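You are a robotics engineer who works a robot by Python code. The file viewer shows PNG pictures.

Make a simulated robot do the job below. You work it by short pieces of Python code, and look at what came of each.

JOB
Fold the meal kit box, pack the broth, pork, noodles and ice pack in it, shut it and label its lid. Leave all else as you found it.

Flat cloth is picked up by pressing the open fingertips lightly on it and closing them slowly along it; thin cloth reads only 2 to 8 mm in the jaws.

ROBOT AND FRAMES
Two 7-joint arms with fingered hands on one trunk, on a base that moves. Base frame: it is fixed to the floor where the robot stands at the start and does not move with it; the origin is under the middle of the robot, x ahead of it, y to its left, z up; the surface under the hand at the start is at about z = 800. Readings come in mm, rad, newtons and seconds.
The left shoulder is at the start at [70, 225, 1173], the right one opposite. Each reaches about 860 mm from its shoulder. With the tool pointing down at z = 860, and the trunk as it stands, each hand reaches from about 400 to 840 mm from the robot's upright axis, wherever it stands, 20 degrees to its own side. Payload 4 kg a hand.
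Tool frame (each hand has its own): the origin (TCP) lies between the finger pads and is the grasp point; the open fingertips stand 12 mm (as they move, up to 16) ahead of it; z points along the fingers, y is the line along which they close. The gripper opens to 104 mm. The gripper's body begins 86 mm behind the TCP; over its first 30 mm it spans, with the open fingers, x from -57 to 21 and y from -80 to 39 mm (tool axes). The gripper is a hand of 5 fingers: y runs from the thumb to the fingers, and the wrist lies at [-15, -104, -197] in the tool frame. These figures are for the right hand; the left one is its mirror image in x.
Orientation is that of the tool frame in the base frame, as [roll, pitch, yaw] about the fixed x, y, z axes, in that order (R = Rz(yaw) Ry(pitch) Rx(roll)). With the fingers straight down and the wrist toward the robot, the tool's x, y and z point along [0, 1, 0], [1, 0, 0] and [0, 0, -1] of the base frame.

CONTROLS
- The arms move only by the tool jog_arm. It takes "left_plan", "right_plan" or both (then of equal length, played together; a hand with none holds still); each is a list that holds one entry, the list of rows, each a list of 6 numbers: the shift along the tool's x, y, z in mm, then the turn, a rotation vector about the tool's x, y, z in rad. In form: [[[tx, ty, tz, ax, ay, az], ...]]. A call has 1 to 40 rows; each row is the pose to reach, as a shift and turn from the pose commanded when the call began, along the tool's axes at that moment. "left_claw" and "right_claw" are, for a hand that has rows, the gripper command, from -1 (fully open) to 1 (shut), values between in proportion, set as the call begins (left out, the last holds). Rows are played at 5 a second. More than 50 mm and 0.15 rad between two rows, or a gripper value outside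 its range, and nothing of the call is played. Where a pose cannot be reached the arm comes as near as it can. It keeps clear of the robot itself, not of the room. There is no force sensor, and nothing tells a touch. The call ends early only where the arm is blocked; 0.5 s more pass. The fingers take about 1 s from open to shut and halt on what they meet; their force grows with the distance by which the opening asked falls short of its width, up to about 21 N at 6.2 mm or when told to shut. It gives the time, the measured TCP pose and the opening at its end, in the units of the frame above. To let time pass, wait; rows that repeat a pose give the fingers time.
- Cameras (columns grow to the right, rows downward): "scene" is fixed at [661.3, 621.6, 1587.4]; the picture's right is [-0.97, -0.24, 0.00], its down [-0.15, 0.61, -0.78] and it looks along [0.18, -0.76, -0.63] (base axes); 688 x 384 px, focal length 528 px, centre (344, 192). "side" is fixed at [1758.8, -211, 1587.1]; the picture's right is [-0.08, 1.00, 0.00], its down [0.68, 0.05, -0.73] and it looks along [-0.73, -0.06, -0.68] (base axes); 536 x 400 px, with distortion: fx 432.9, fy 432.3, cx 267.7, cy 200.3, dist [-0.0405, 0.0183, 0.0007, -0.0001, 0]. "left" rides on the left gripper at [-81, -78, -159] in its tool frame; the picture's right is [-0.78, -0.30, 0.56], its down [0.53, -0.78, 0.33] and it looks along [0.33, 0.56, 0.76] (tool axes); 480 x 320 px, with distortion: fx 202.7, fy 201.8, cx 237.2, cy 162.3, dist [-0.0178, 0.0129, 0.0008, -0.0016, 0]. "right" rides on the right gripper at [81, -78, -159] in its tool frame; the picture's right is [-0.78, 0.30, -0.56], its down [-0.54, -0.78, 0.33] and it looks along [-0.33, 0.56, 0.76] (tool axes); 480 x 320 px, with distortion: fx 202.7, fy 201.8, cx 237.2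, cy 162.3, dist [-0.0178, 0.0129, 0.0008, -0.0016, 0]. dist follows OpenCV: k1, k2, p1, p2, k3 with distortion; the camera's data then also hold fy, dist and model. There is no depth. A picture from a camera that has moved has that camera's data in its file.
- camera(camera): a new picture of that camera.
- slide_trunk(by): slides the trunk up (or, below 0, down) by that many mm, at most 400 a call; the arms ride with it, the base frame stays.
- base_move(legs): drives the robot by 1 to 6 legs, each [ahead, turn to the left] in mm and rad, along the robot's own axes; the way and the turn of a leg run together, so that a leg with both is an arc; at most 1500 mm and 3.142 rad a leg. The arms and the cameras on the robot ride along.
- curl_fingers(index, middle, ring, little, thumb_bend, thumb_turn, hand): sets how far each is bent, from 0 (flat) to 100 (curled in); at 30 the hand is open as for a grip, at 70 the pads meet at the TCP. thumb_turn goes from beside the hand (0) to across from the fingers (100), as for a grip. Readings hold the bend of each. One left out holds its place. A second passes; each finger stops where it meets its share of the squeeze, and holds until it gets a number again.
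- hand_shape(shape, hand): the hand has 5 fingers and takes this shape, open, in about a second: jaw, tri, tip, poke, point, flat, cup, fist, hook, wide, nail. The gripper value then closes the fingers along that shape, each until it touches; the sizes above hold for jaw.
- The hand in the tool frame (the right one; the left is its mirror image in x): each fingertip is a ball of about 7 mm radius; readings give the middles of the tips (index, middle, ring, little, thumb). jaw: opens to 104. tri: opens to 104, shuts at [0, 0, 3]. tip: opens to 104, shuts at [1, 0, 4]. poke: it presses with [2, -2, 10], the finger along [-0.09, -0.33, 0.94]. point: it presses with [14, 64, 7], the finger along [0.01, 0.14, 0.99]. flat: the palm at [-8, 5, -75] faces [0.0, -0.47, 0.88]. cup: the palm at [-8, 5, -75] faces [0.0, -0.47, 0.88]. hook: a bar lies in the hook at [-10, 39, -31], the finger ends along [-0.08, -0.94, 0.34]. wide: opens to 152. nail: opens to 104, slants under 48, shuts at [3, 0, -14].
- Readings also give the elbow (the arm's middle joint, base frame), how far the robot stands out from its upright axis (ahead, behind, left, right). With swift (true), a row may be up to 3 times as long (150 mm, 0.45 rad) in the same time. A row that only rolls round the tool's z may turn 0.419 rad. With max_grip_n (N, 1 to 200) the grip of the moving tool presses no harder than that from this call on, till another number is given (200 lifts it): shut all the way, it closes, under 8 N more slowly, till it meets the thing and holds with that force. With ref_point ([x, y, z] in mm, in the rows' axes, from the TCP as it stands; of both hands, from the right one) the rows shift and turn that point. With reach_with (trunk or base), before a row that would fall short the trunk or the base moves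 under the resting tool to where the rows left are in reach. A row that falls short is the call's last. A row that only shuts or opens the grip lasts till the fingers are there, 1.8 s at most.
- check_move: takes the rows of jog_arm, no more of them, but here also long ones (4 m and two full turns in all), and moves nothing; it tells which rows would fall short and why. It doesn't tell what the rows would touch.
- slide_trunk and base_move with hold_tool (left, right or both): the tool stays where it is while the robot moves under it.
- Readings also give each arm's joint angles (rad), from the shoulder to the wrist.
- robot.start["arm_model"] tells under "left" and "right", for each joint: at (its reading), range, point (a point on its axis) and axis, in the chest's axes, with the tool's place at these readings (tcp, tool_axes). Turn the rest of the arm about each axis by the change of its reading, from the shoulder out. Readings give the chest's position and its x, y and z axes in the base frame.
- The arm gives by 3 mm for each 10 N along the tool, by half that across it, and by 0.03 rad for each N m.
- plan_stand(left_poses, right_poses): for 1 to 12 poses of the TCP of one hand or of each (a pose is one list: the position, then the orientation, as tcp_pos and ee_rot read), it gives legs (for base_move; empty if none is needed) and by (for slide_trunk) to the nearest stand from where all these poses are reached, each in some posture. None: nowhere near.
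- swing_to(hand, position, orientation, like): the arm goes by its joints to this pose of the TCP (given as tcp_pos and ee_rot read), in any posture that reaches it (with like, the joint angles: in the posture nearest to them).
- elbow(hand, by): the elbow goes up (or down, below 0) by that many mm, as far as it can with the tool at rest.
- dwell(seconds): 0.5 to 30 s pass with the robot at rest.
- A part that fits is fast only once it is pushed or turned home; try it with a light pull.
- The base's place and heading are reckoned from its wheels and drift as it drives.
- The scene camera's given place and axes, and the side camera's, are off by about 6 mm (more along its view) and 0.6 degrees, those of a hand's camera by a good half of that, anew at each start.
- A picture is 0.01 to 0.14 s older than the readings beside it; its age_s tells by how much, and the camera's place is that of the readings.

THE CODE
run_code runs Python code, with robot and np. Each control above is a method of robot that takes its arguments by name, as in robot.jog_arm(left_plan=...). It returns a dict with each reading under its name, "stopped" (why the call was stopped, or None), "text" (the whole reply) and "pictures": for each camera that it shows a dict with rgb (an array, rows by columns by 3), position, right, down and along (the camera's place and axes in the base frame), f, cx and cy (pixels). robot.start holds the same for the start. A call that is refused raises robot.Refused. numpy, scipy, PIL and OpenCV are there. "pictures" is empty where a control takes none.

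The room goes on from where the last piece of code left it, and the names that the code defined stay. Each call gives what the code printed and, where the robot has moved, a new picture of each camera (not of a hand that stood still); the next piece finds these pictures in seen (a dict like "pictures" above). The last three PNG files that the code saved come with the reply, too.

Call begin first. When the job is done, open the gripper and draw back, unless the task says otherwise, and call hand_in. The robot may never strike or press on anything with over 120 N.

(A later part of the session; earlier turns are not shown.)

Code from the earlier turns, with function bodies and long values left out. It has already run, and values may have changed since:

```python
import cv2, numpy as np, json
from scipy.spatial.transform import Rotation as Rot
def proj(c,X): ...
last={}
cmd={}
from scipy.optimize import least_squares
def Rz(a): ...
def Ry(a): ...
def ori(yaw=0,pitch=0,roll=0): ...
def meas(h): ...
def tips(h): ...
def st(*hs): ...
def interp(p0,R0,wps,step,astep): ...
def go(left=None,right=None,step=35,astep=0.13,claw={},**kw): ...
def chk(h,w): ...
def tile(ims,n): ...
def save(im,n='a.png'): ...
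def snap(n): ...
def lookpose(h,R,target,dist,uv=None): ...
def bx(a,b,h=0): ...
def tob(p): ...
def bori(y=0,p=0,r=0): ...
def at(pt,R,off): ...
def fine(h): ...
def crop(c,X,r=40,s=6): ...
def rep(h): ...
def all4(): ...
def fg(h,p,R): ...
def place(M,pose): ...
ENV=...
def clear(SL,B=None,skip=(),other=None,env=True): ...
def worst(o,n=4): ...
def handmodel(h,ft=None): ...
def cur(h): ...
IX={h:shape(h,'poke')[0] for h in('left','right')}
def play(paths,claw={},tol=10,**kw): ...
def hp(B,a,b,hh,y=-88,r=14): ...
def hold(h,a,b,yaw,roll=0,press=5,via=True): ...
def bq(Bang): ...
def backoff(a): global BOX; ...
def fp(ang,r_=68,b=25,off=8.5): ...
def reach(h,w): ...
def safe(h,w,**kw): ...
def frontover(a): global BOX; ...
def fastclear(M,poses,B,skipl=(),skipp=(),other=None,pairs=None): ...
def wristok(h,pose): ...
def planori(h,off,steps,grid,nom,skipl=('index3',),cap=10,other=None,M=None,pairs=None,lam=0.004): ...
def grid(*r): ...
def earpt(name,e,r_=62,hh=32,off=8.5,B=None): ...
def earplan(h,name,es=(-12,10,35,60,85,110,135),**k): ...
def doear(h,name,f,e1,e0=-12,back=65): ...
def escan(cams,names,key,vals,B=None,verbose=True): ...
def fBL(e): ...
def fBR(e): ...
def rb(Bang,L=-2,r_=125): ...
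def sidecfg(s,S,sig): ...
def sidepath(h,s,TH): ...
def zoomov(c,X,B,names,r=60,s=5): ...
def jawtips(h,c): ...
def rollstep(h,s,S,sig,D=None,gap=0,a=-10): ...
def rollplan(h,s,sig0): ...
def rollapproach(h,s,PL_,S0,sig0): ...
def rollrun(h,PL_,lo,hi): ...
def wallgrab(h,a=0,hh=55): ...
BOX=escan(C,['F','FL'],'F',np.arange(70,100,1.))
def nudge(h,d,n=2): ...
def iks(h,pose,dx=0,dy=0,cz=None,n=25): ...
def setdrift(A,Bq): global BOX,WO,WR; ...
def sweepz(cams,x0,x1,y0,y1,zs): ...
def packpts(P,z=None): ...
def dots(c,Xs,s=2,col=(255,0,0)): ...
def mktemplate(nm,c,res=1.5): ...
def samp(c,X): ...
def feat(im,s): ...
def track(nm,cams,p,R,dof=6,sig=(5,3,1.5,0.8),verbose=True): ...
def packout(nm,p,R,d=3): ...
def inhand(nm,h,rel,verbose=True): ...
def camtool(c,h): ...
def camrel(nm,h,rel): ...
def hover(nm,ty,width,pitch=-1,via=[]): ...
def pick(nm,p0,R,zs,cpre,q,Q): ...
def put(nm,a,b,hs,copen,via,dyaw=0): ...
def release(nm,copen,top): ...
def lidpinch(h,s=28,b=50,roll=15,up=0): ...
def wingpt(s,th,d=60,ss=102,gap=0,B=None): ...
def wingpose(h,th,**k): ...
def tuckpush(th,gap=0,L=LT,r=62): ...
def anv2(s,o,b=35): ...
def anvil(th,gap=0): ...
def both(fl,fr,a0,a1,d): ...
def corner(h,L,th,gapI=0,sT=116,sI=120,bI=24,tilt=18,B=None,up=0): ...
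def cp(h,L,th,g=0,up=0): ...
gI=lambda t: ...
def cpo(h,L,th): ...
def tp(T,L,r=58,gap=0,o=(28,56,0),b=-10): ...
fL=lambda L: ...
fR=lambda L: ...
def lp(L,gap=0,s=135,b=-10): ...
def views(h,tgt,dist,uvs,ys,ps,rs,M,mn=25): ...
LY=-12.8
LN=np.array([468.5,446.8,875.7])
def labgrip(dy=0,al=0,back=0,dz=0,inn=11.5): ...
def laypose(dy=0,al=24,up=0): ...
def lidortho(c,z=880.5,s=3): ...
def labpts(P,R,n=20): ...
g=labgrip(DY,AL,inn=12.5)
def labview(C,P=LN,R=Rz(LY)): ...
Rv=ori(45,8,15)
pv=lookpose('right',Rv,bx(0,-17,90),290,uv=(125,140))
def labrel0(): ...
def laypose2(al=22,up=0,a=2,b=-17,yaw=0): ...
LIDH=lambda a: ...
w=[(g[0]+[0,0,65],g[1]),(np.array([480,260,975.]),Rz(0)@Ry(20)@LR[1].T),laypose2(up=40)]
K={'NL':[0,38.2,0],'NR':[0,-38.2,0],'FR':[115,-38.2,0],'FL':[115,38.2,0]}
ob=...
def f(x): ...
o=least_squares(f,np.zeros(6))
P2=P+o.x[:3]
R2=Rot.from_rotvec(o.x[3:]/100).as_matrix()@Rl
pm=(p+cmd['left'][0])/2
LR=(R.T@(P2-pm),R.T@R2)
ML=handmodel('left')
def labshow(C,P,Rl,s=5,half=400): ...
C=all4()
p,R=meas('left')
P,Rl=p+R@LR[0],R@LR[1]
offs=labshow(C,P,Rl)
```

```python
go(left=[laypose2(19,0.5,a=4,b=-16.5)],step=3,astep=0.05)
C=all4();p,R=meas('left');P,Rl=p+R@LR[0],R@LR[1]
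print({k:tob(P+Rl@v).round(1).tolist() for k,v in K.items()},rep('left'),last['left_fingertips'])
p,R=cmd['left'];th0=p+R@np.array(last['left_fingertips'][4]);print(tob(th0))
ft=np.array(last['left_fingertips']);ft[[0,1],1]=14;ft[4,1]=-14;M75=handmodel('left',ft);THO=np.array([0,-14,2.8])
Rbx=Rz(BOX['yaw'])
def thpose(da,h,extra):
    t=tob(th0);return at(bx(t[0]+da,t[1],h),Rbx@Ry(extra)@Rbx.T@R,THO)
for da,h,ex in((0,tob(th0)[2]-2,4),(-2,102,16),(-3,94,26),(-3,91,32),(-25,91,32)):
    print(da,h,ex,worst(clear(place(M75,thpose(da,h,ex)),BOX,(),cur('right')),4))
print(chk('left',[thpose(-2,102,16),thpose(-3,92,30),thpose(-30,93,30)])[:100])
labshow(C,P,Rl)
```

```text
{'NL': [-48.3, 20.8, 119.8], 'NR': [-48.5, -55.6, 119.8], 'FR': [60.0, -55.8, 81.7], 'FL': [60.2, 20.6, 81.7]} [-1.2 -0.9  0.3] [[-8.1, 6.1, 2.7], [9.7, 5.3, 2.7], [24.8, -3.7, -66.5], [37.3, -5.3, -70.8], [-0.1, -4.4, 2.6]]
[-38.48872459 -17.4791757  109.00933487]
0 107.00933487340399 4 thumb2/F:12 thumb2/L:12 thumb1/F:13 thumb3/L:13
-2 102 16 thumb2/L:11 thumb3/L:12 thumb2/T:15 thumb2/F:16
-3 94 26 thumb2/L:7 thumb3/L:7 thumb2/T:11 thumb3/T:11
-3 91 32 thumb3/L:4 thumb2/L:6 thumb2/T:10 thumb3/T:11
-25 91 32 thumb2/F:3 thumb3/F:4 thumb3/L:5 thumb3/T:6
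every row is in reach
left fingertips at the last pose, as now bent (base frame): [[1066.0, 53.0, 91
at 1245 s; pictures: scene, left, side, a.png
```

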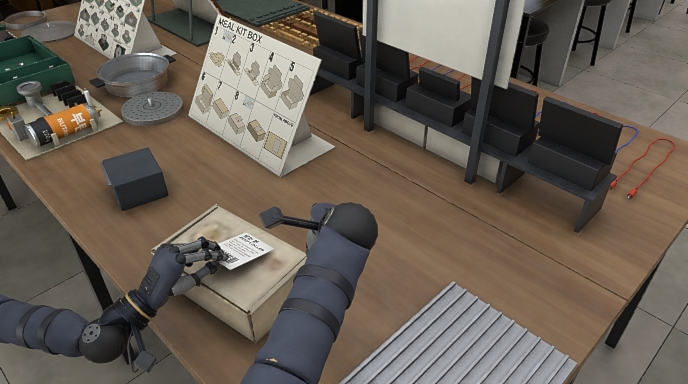

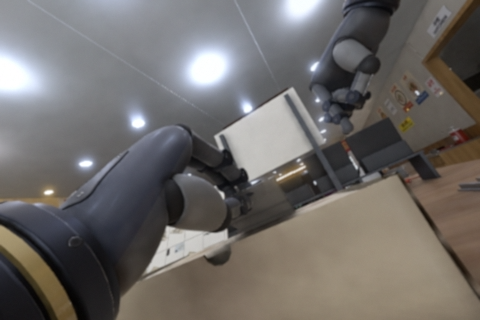

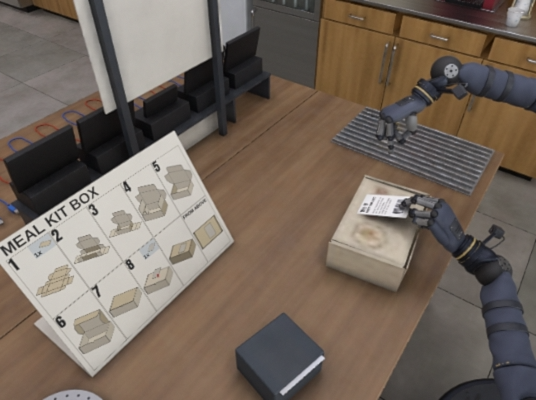

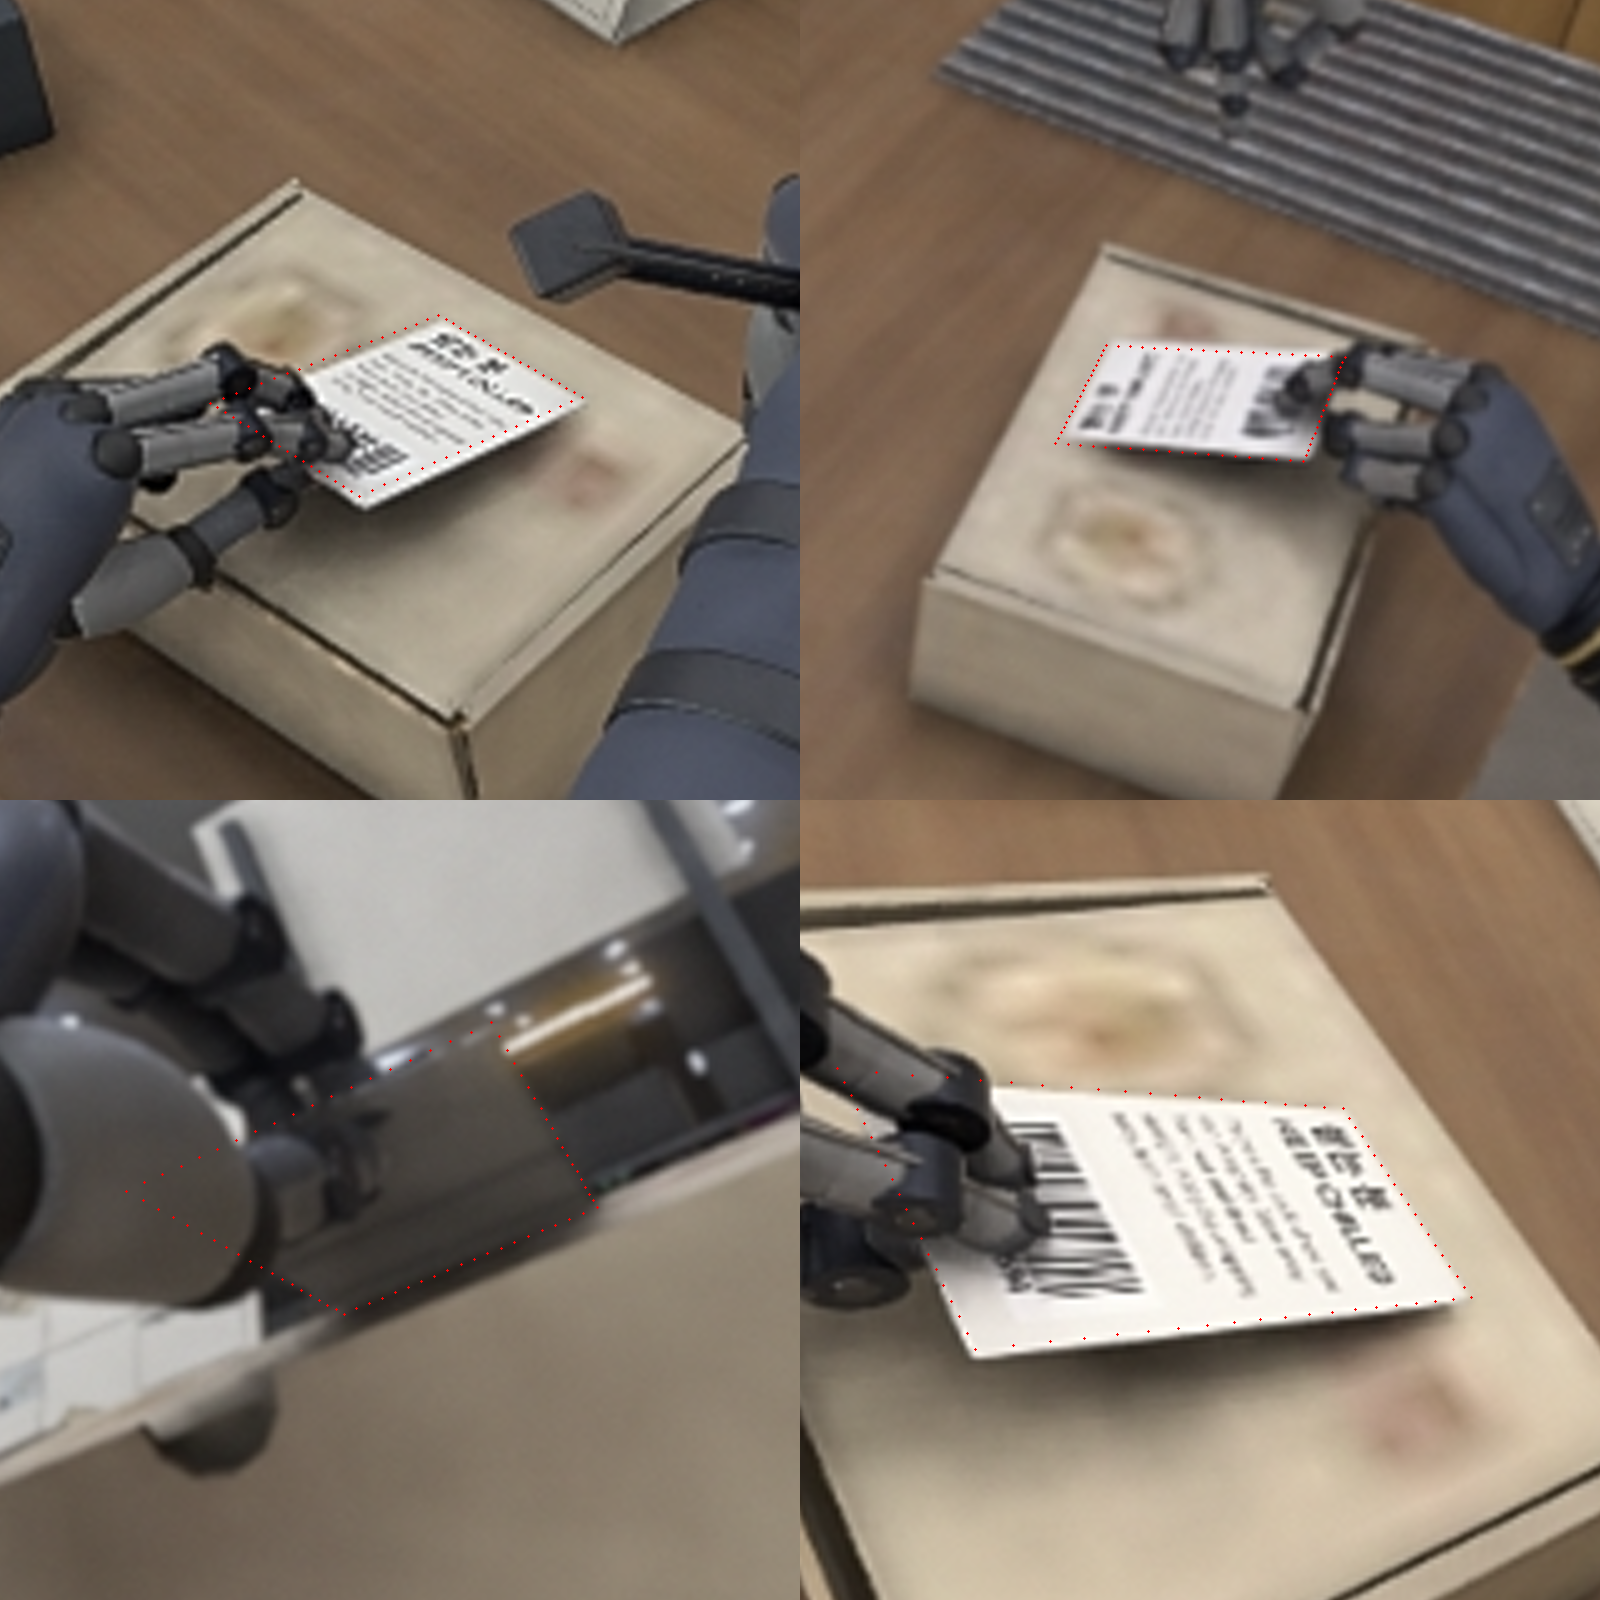

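```python
p0,R0=cmd['left'];p1,R1=thpose(0,105,5)
play({'left':interp(p0,R0,[(p1,R1)],2,0.03)+[(p1,R1)]*2},{'left':0.75});print(last['left_grip_width'],tob(tips('left'))[[0,1,4]].round(1).tolist())
c1=snap('right')
go(left=[thpose(-1.5,100,16),thpose(-3,93,28)],step=4,astep=0.05);print(rep('left'),tob(tips('left'))[[0,1,4]].round(1).tolist())
C=all4();Rl=Rbx@Ry(10);P=bx(61,-16.5,81.5)-Rl@[115,0,0];offs=labshow(C,P,Rl);save(crop(c1,bx(0,-17,90),80,5),'b.png')
```

```text
13.1 [[-30.3, -25.7, 132.1], [-26.3, -10.1, 129.5], [-38.8, -18.2, 105.4]]
[-0.8 -0.6  0.4] [[-23.8, -25.7, 114.4], [-21.1, -10.1, 110.4], [-42.0, -18.1, 93.2]]
at 1249 s; pictures: scene, left, side, a.png, b.png
```

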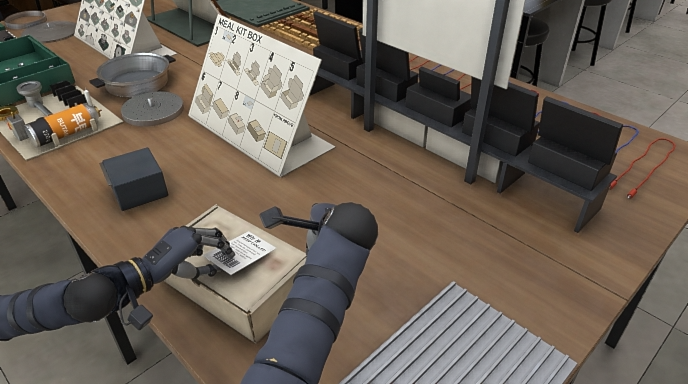

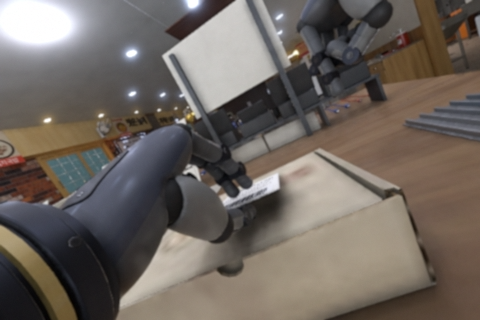

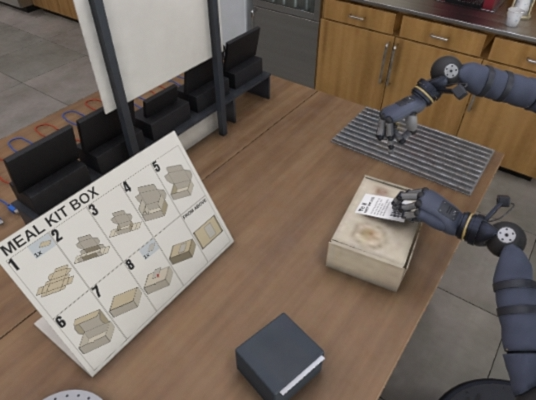

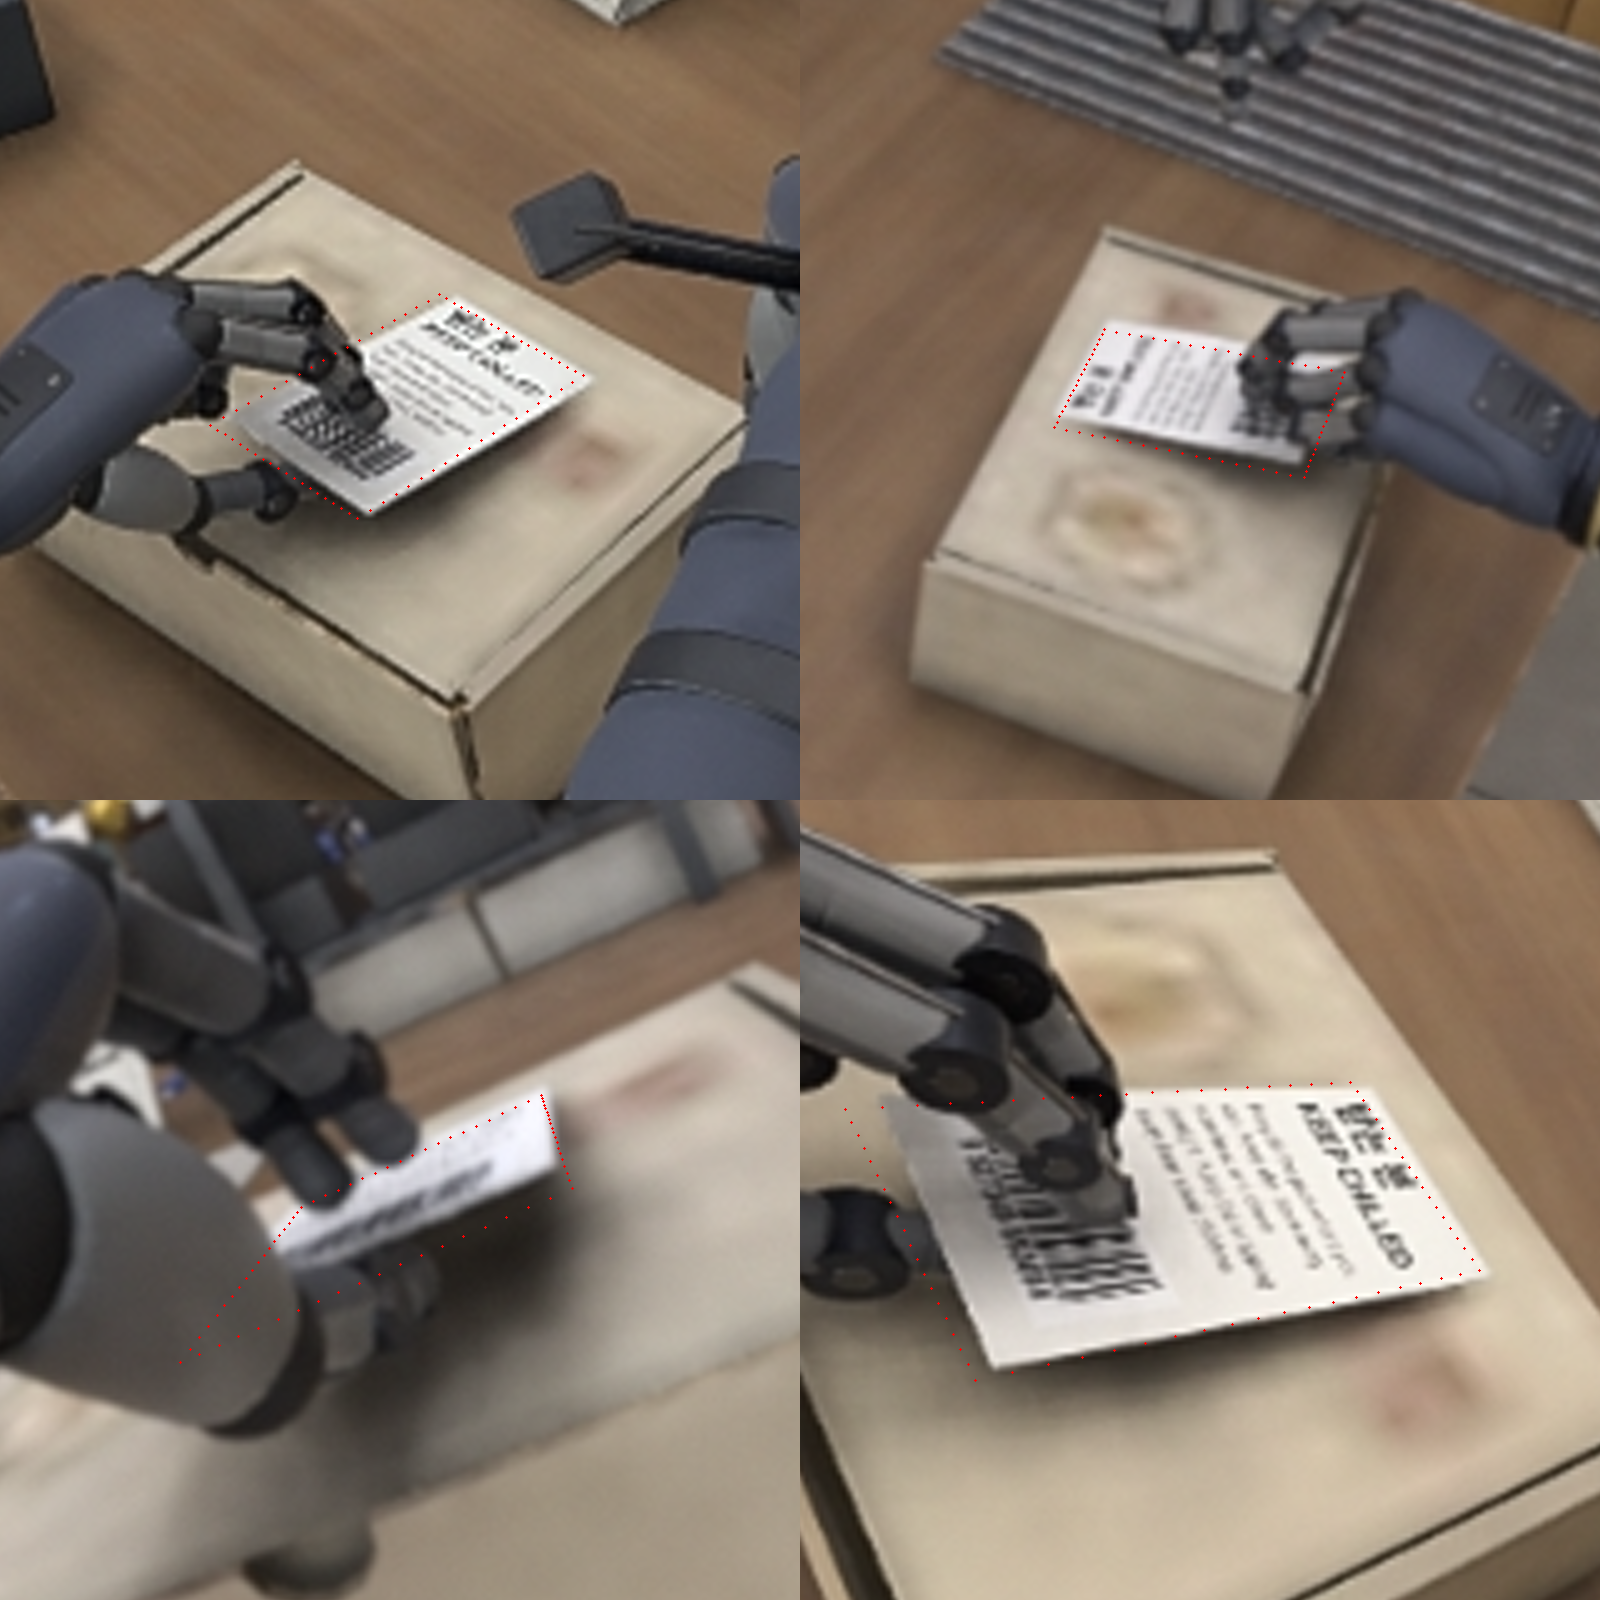

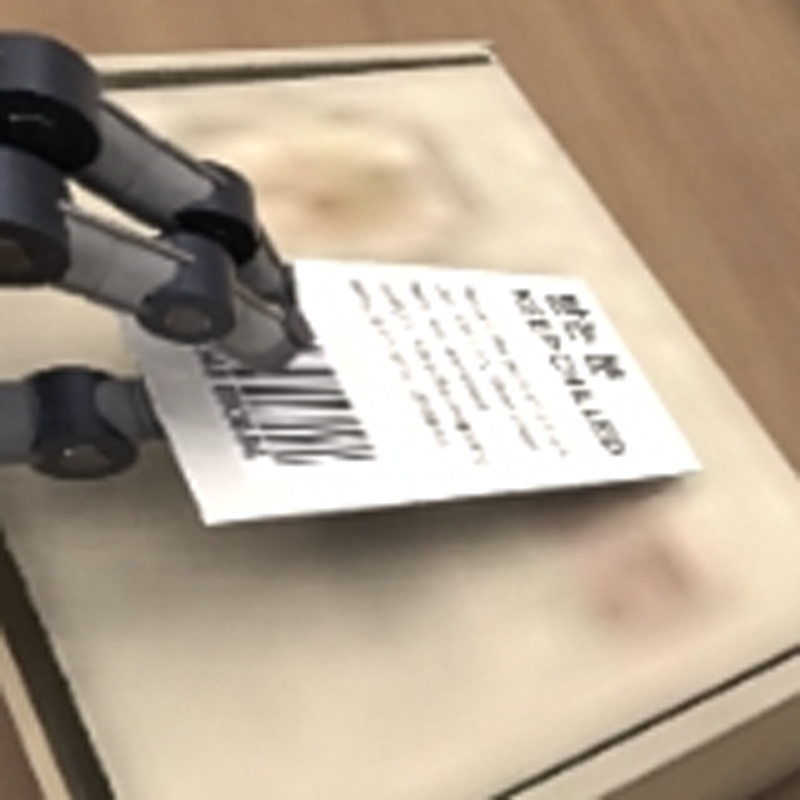

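```python
go(left=[thpose(-9,92.5,28)],step=3);print(rep('left'),tob(tips('left'))[[0,1,4]].round(1).tolist())
C=all4();offs=labshow(C,P,Rl)
```

```text
[1.1 0.3 0.6] [[-27.8, -24.9, 114.1], [-25.2, -9.3, 110.2], [-46.1, -17.3, 92.9]]
at 1250 s; pictures: scene, left, side, a.png
```

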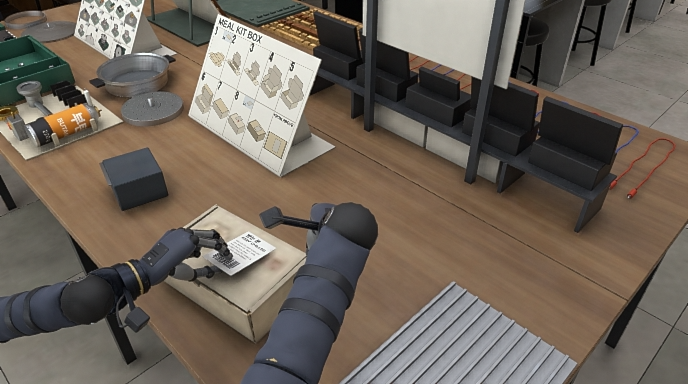

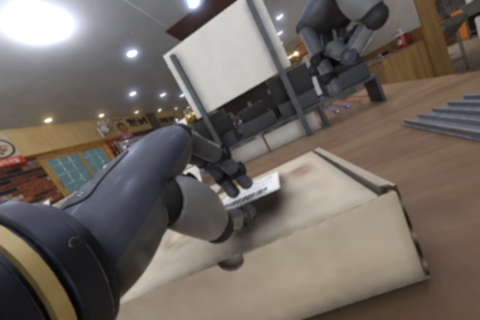

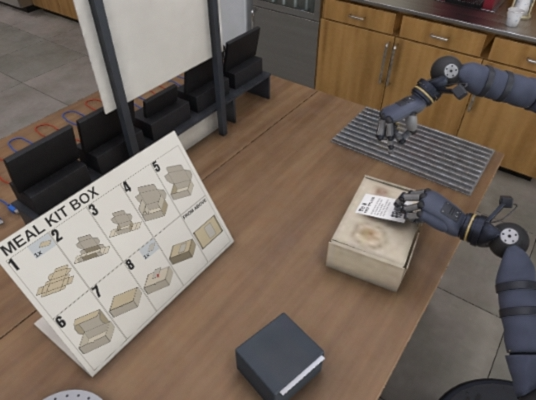

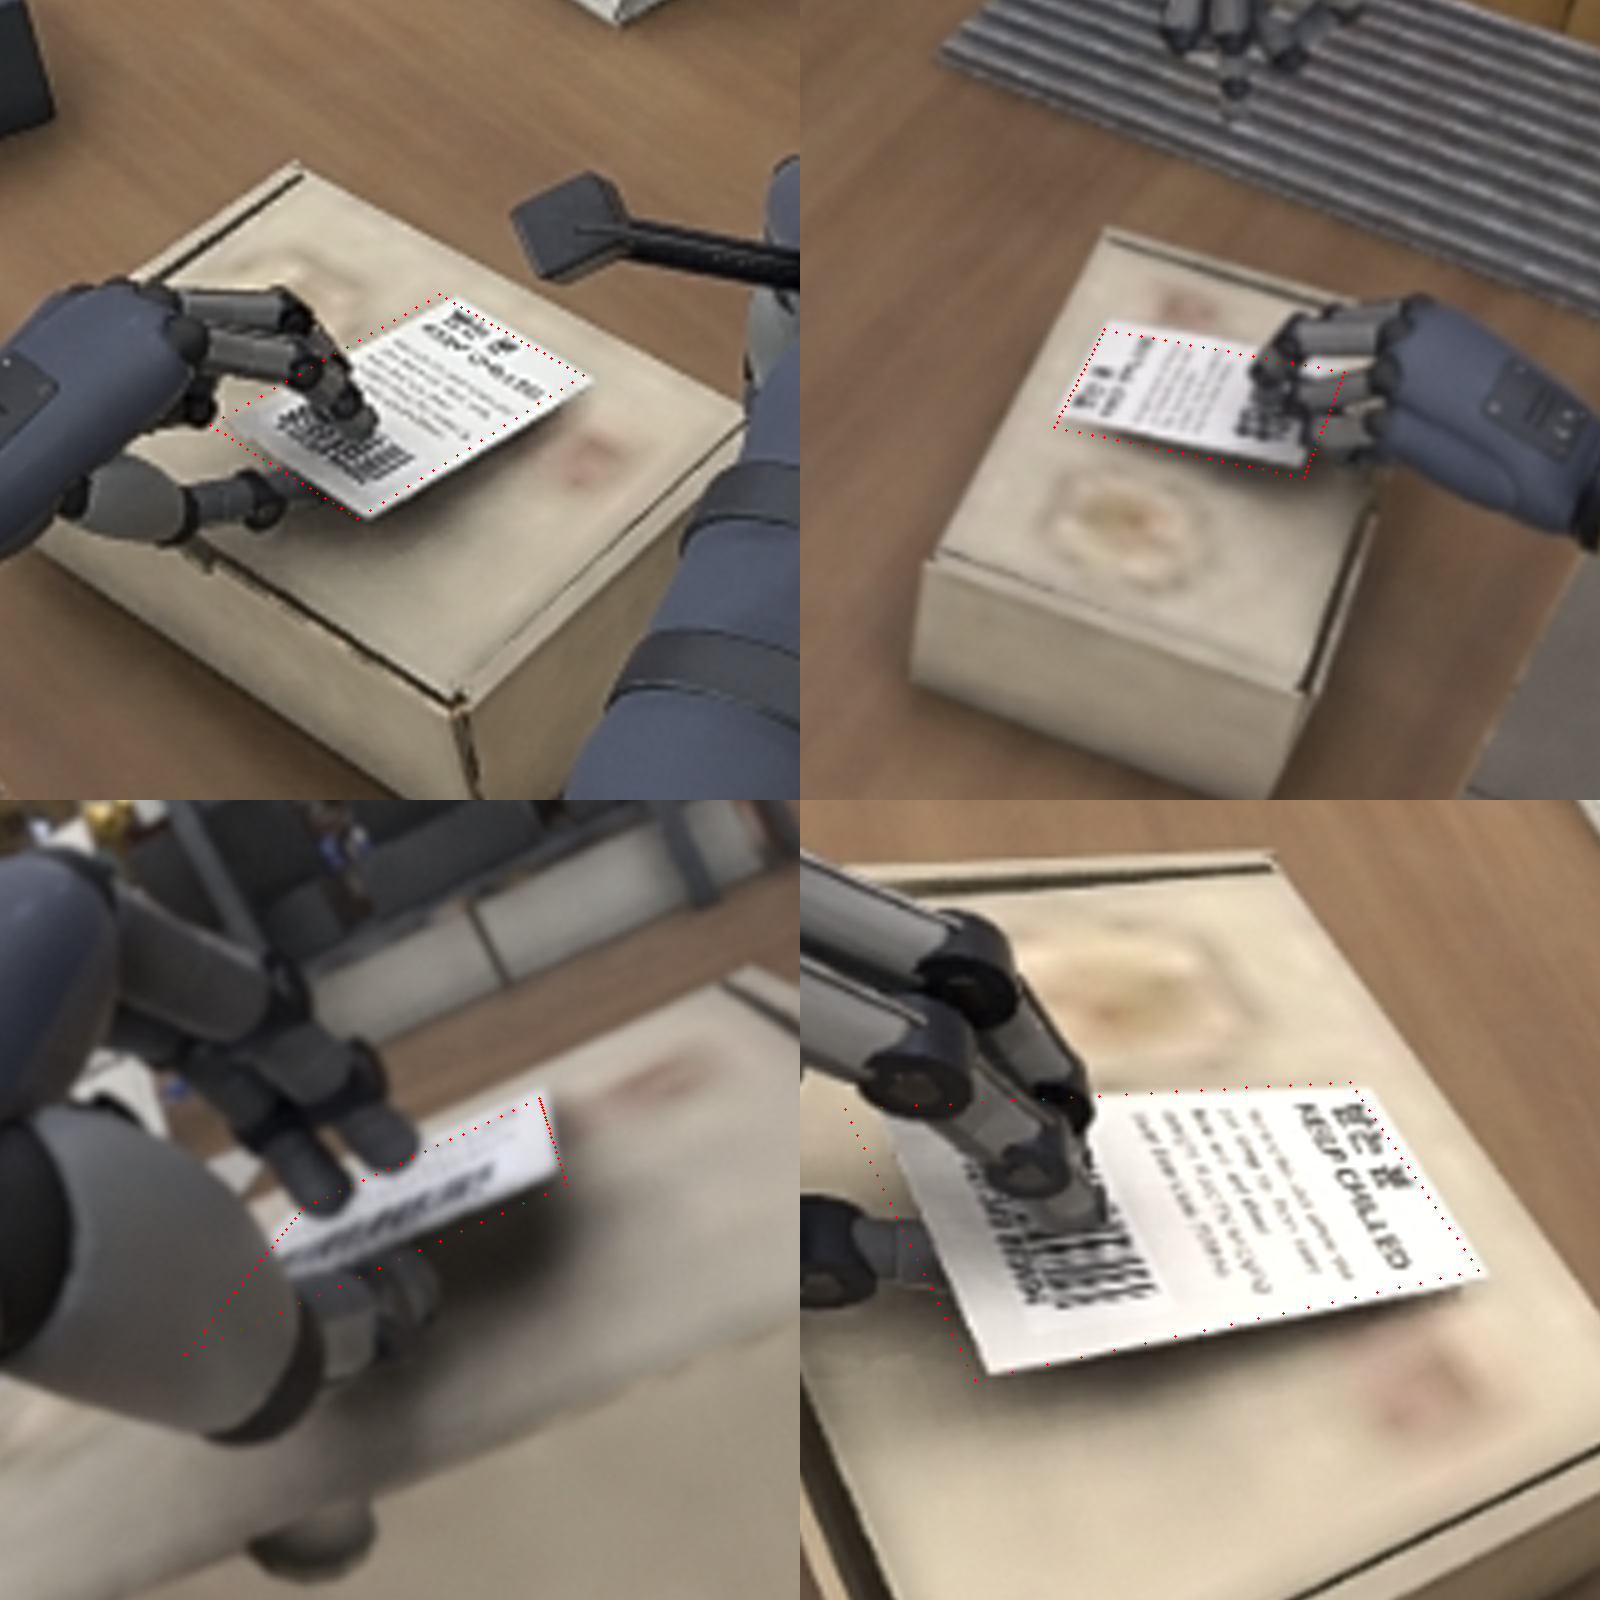

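```python
import inspect
print(cmd)
print(BOX)
all4()
```

```text
{'left': (array([515.76979545,  -5.61815971, 906.43887964]), array([[-0.02478431,  0.68202664,  0.73090725],
       [ 0.98523115,  0.14057528, -0.09776591],
       [-0.16942645,  0.71768953, -0.67543795]])), 'right': (array([ 619.18699657, -135.75151873,  953.09777308]), array([[-0.70848315,  0.70022527, -0.08795571],
       [ 0.65754226,  0.70022527,  0.2780697 ],
       [ 0.25630024,  0.1391731 , -0.9565255 ]]))}
{'x': 552, 'y': 17.6, 'z': 802, 'yaw': 10, 'F': 85.5, 'B': 88.5, 'FL': 89.0, 'FR': 87.0, 'BL': 89.0, 'BR': 89.0, 'SL': 90, 'SR': 90, 'PL': 90, 'PR': 90, 'IL': 90, 'IR': 90, 'L': 93, 'WL': 89, 'WR': 89, 'T': 88}
at 1250 s; pictures: none, as the robot has not moved
```

```python
go(left=thpose(-16,92.5,28),step=3)
print(tob(np.array(last['left_fingertips'])[4]))
C=all4()
save(lidortho(C[0])); save(lidortho(C[3]))
```

```text
[-549.08379726   64.83234985 -798.8       ]
at 1251 s; pictures: scene, left, side, a.png
```

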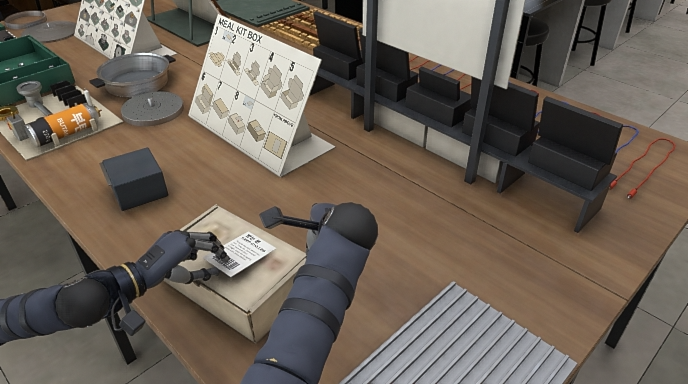

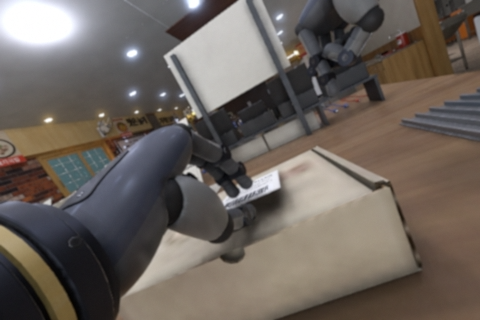

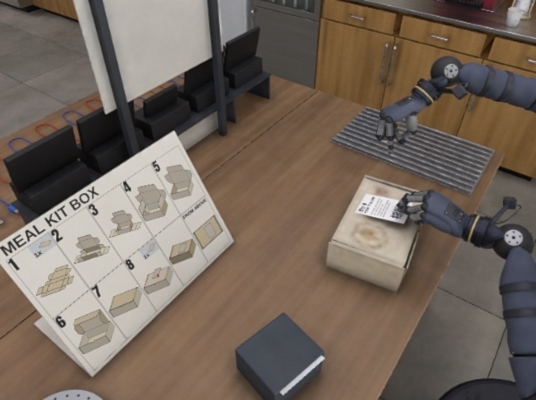

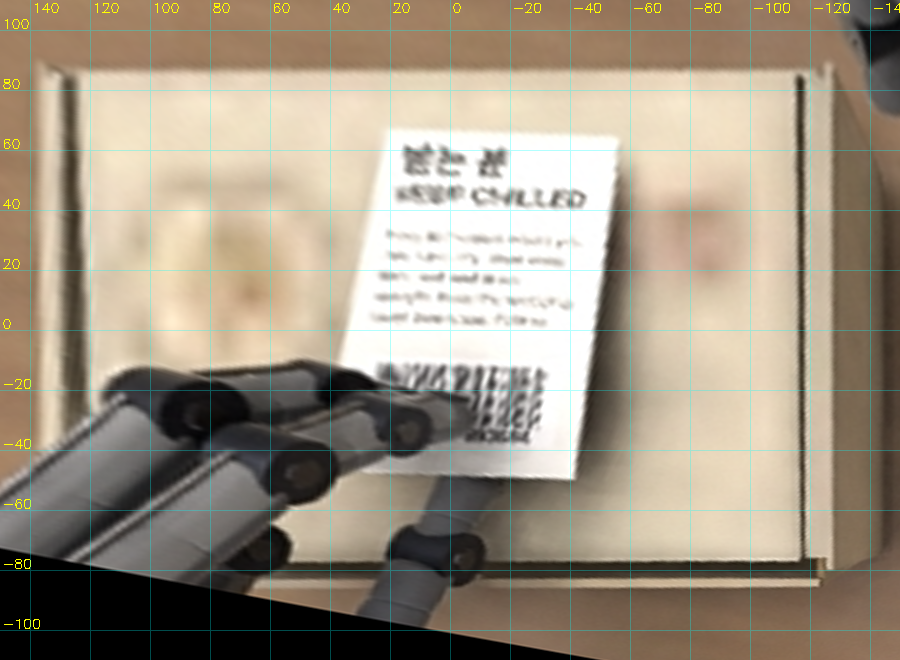

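```python
print([tob(t).round(1) for t in tips('left')])
go(left=thpose(-23,92.5,28),step=3)
print([tob(t).round(1) for t in tips('left')])
C=all4()
save(lidortho(C[3]))
```

```text
[array([-36.4, -26.2, 113.6]), array([-33.8, -10.6, 109.7]), array([-86.6,  19.6, 132.6]), array([-91.2,  32.3, 134.5]), array([-54.7, -18.6,  92.4])]
[array([-43. , -24.5, 113.3]), array([-40.4,  -8.9, 109.4]), array([-93.1,  21.3, 132.3]), array([-97.7,  34. , 134.2]), array([-61.3, -16.9,  92.1])]
at 1252 s; pictures: scene, left, side, a.png
```

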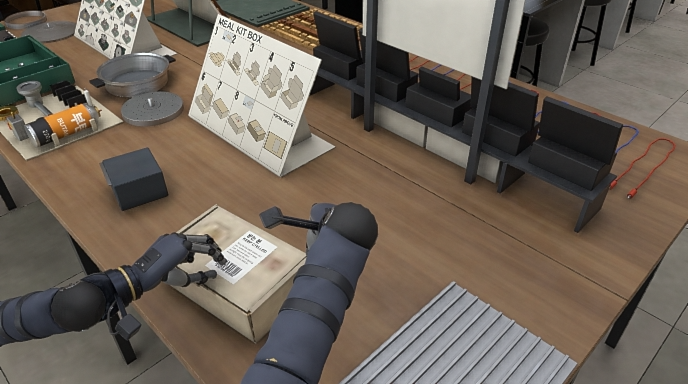

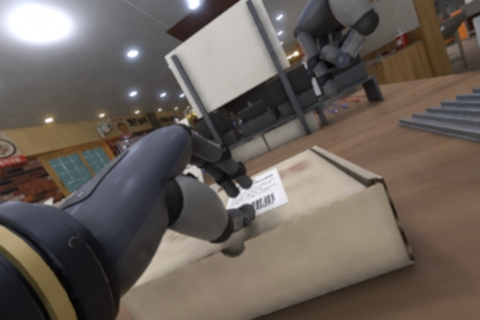

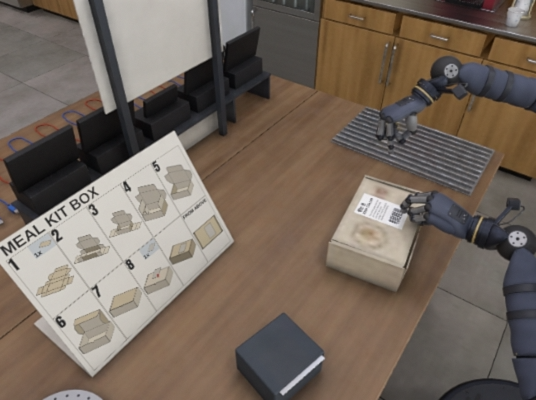

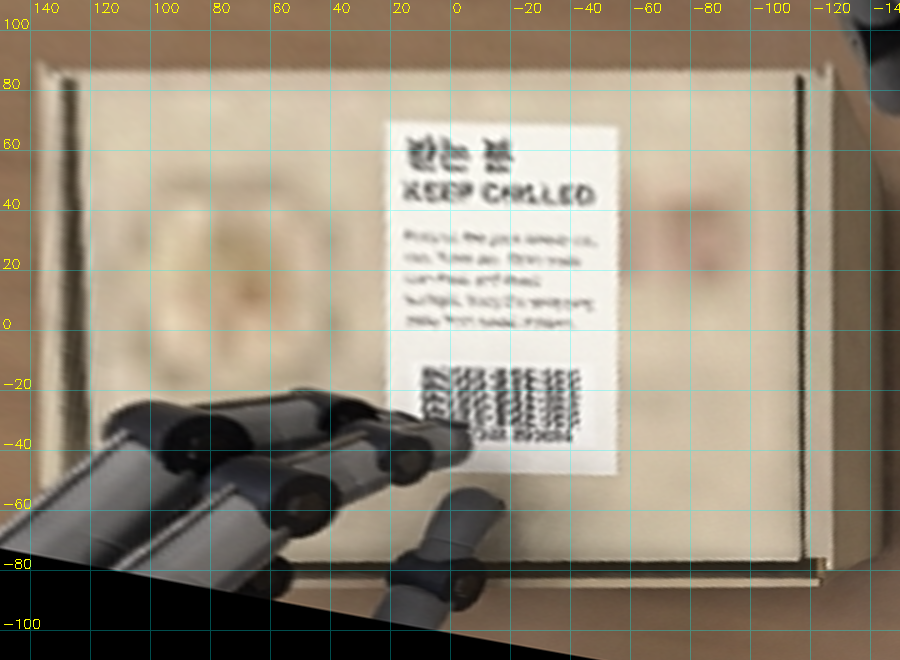

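```python
p,Rl=cmd['left']
go(left=[(p+np.array([-10,-2,25]),Rl)],step=10)
p,Rl=cmd['left']
w=[(p+np.array([-30,90,60]),Rl)]
print(reach('left',w[0]) if False else '')
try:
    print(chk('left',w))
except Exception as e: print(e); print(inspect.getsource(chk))
```

```text
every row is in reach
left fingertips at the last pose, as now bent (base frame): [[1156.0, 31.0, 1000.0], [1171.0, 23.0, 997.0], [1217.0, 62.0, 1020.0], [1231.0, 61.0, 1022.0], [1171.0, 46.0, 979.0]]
at 1253 s; pictures: scene, left, side
```

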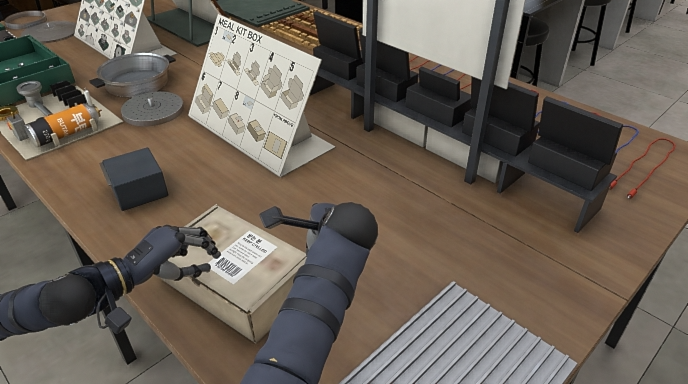

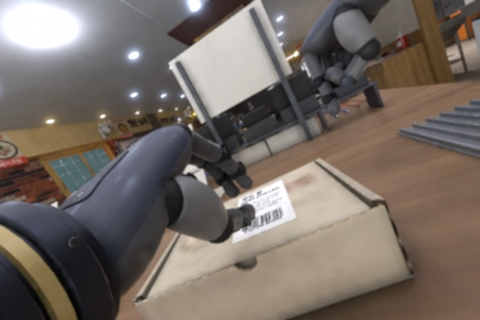

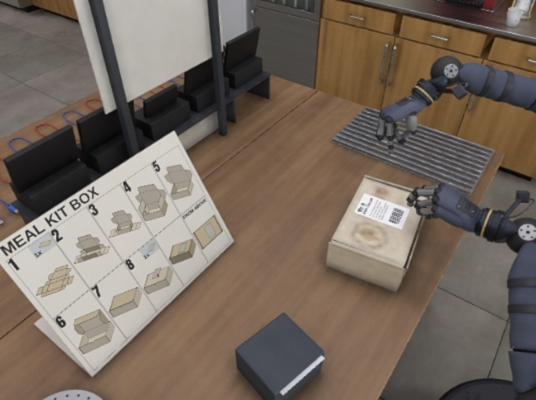

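```python
p,Rl=cmd['left']
go(left=[(p+np.array([-10,150,70]),Rl)],step=25)
C=all4()
a=lidortho(C[3]); b=lidortho(C[0]); 
im=cv2.resize(C[1]['rgb'][130:385,0:250],None,fx=5,fy=5,interpolation=cv2.INTER_CUBIC)
from PIL import Image
Image.fromarray(np.hstack([a,b])).save('o1.png'); Image.fromarray(im).save('o2.png')
```

```text
at 1255 s; pictures: scene, left, side, o1.png, o2.png
```

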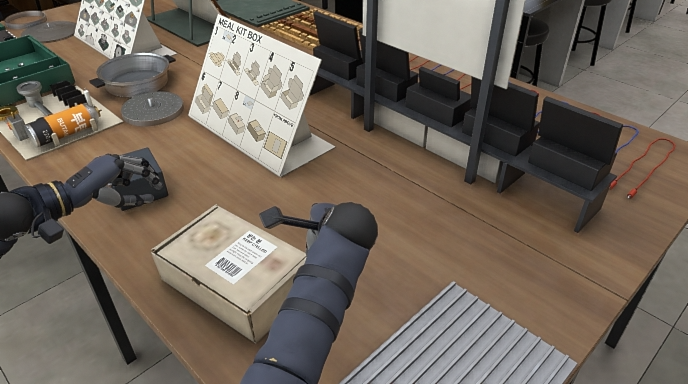

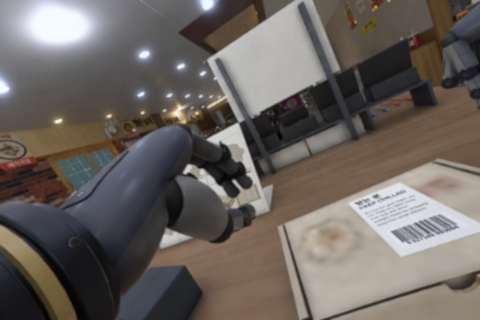

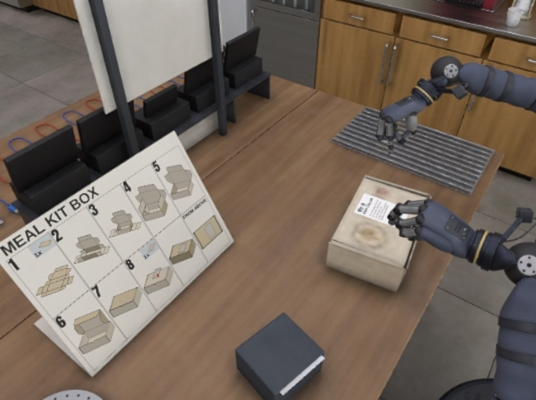

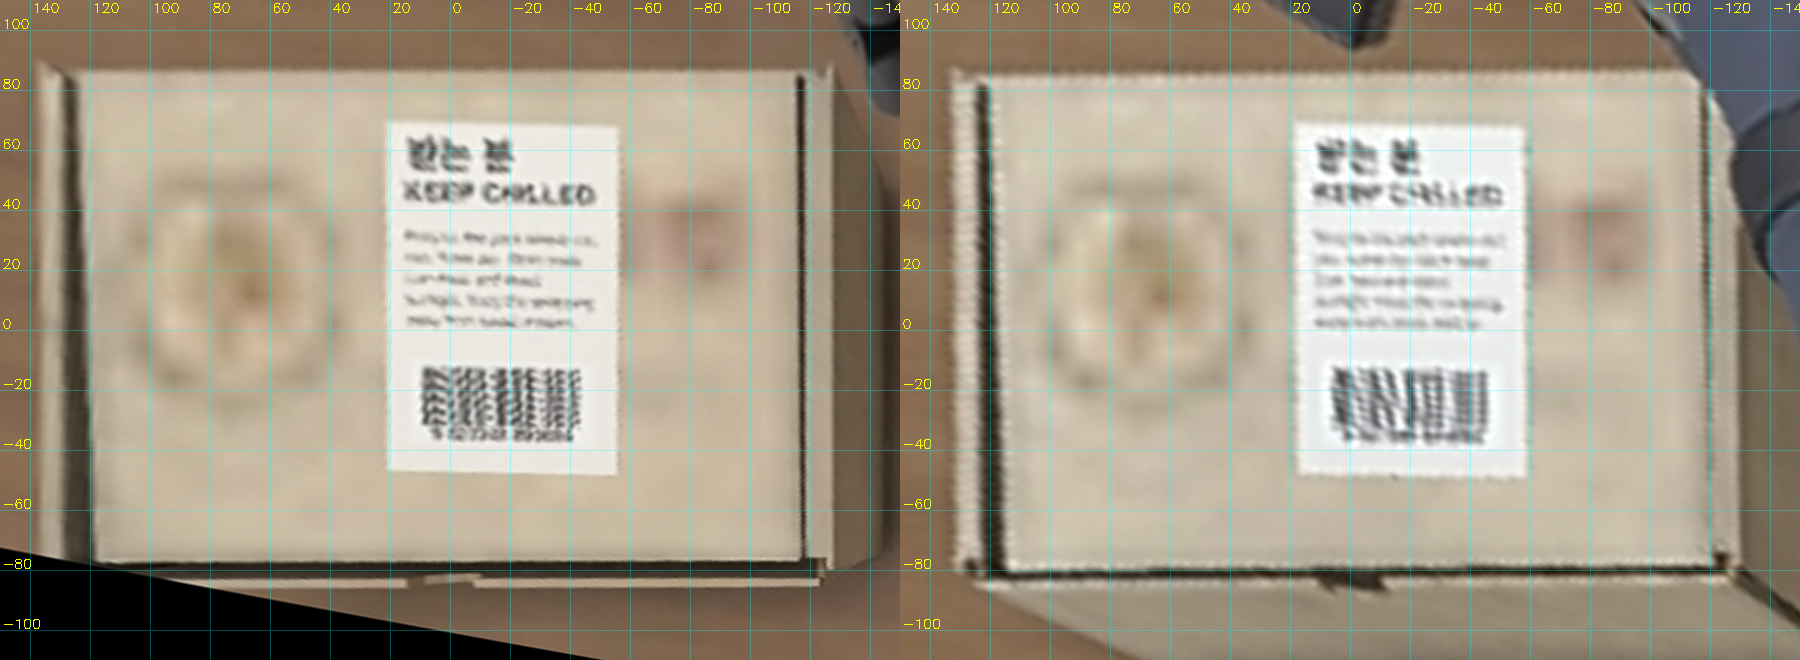

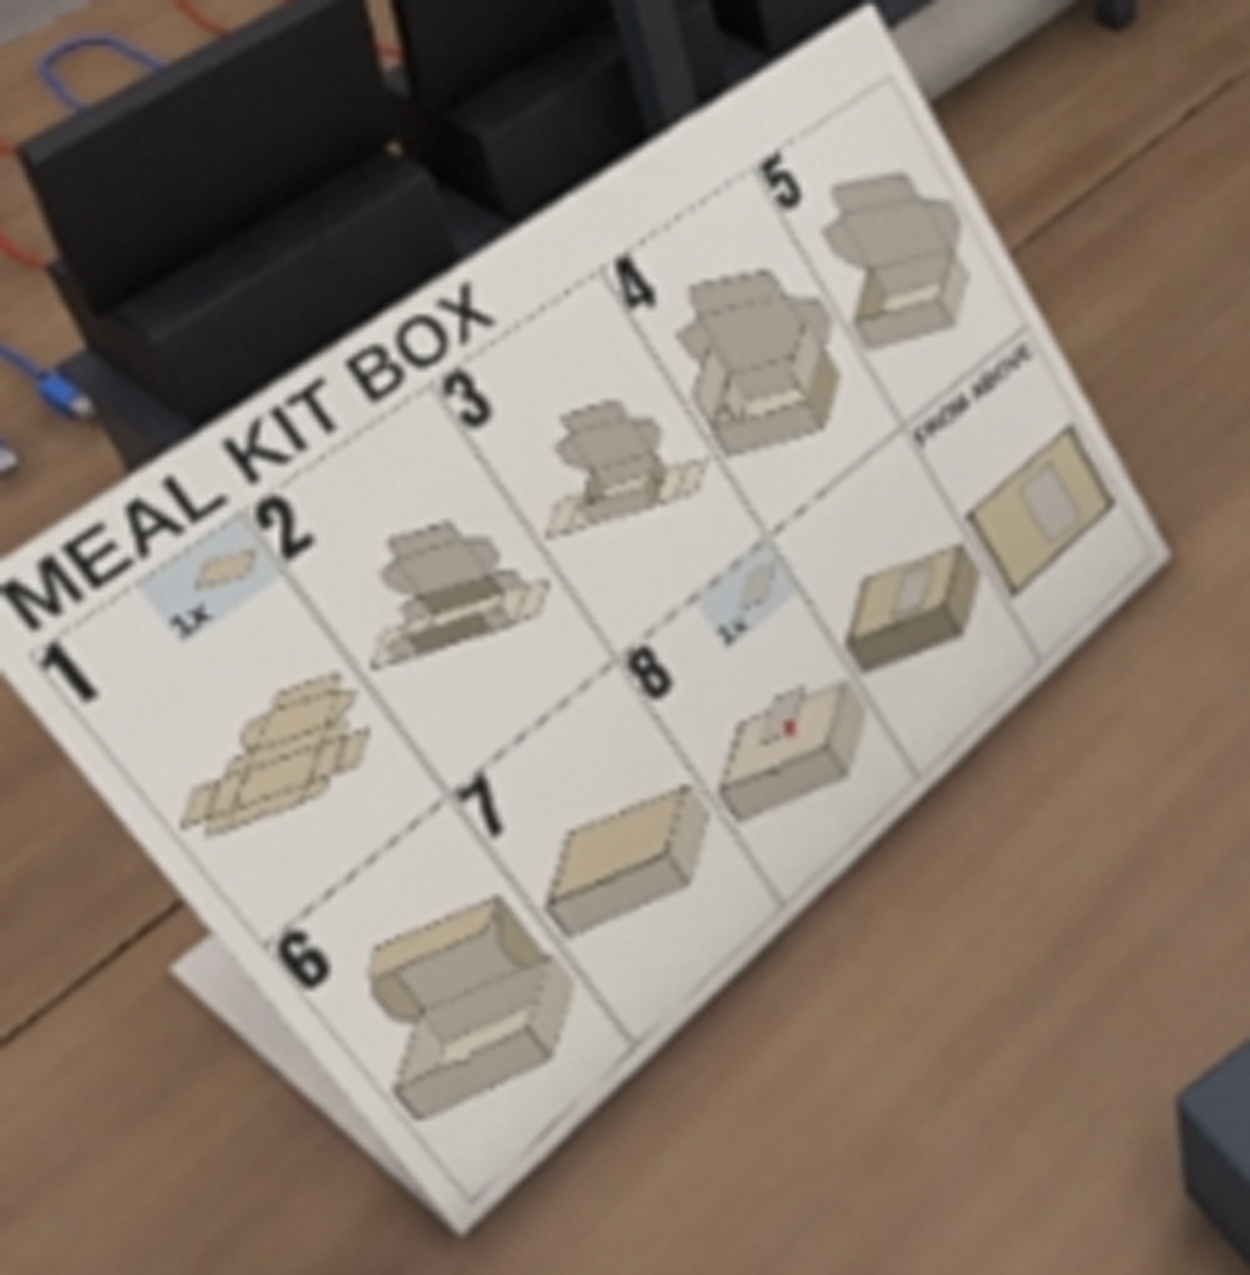

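```python
print(IX, tips('right').round(0))
Rp=bori(25,20,0)
w=[fg('right',bx(10,-17,LIDH(10)+7+60),Rp),fg('right',bx(10,-17,LIDH(10)+7+12),Rp)]
print(chk('right',w))
```

```text
{'left': array([-3.3,  0.1,  2.2]), 'right': array([2.1, 1.1, 3.2])} [[ 617. -135.  951.]
 [ 628. -159.  995.]
 [ 637. -174.  998.]
 [ 645. -185. 1002.]
 [ 617. -147.  994.]]
every row is in reach
right fingertips at the last pose, as now bent (base frame): [[1053.0, -9.0, 902.0], [1039.0, 11.0, 947.0], [1023.0, 15.0, 954.0], [1011.0, 19.0, 960.0], [1054.0, 9.0, 942.0]]
at 1255 s; pictures: scene, side
```

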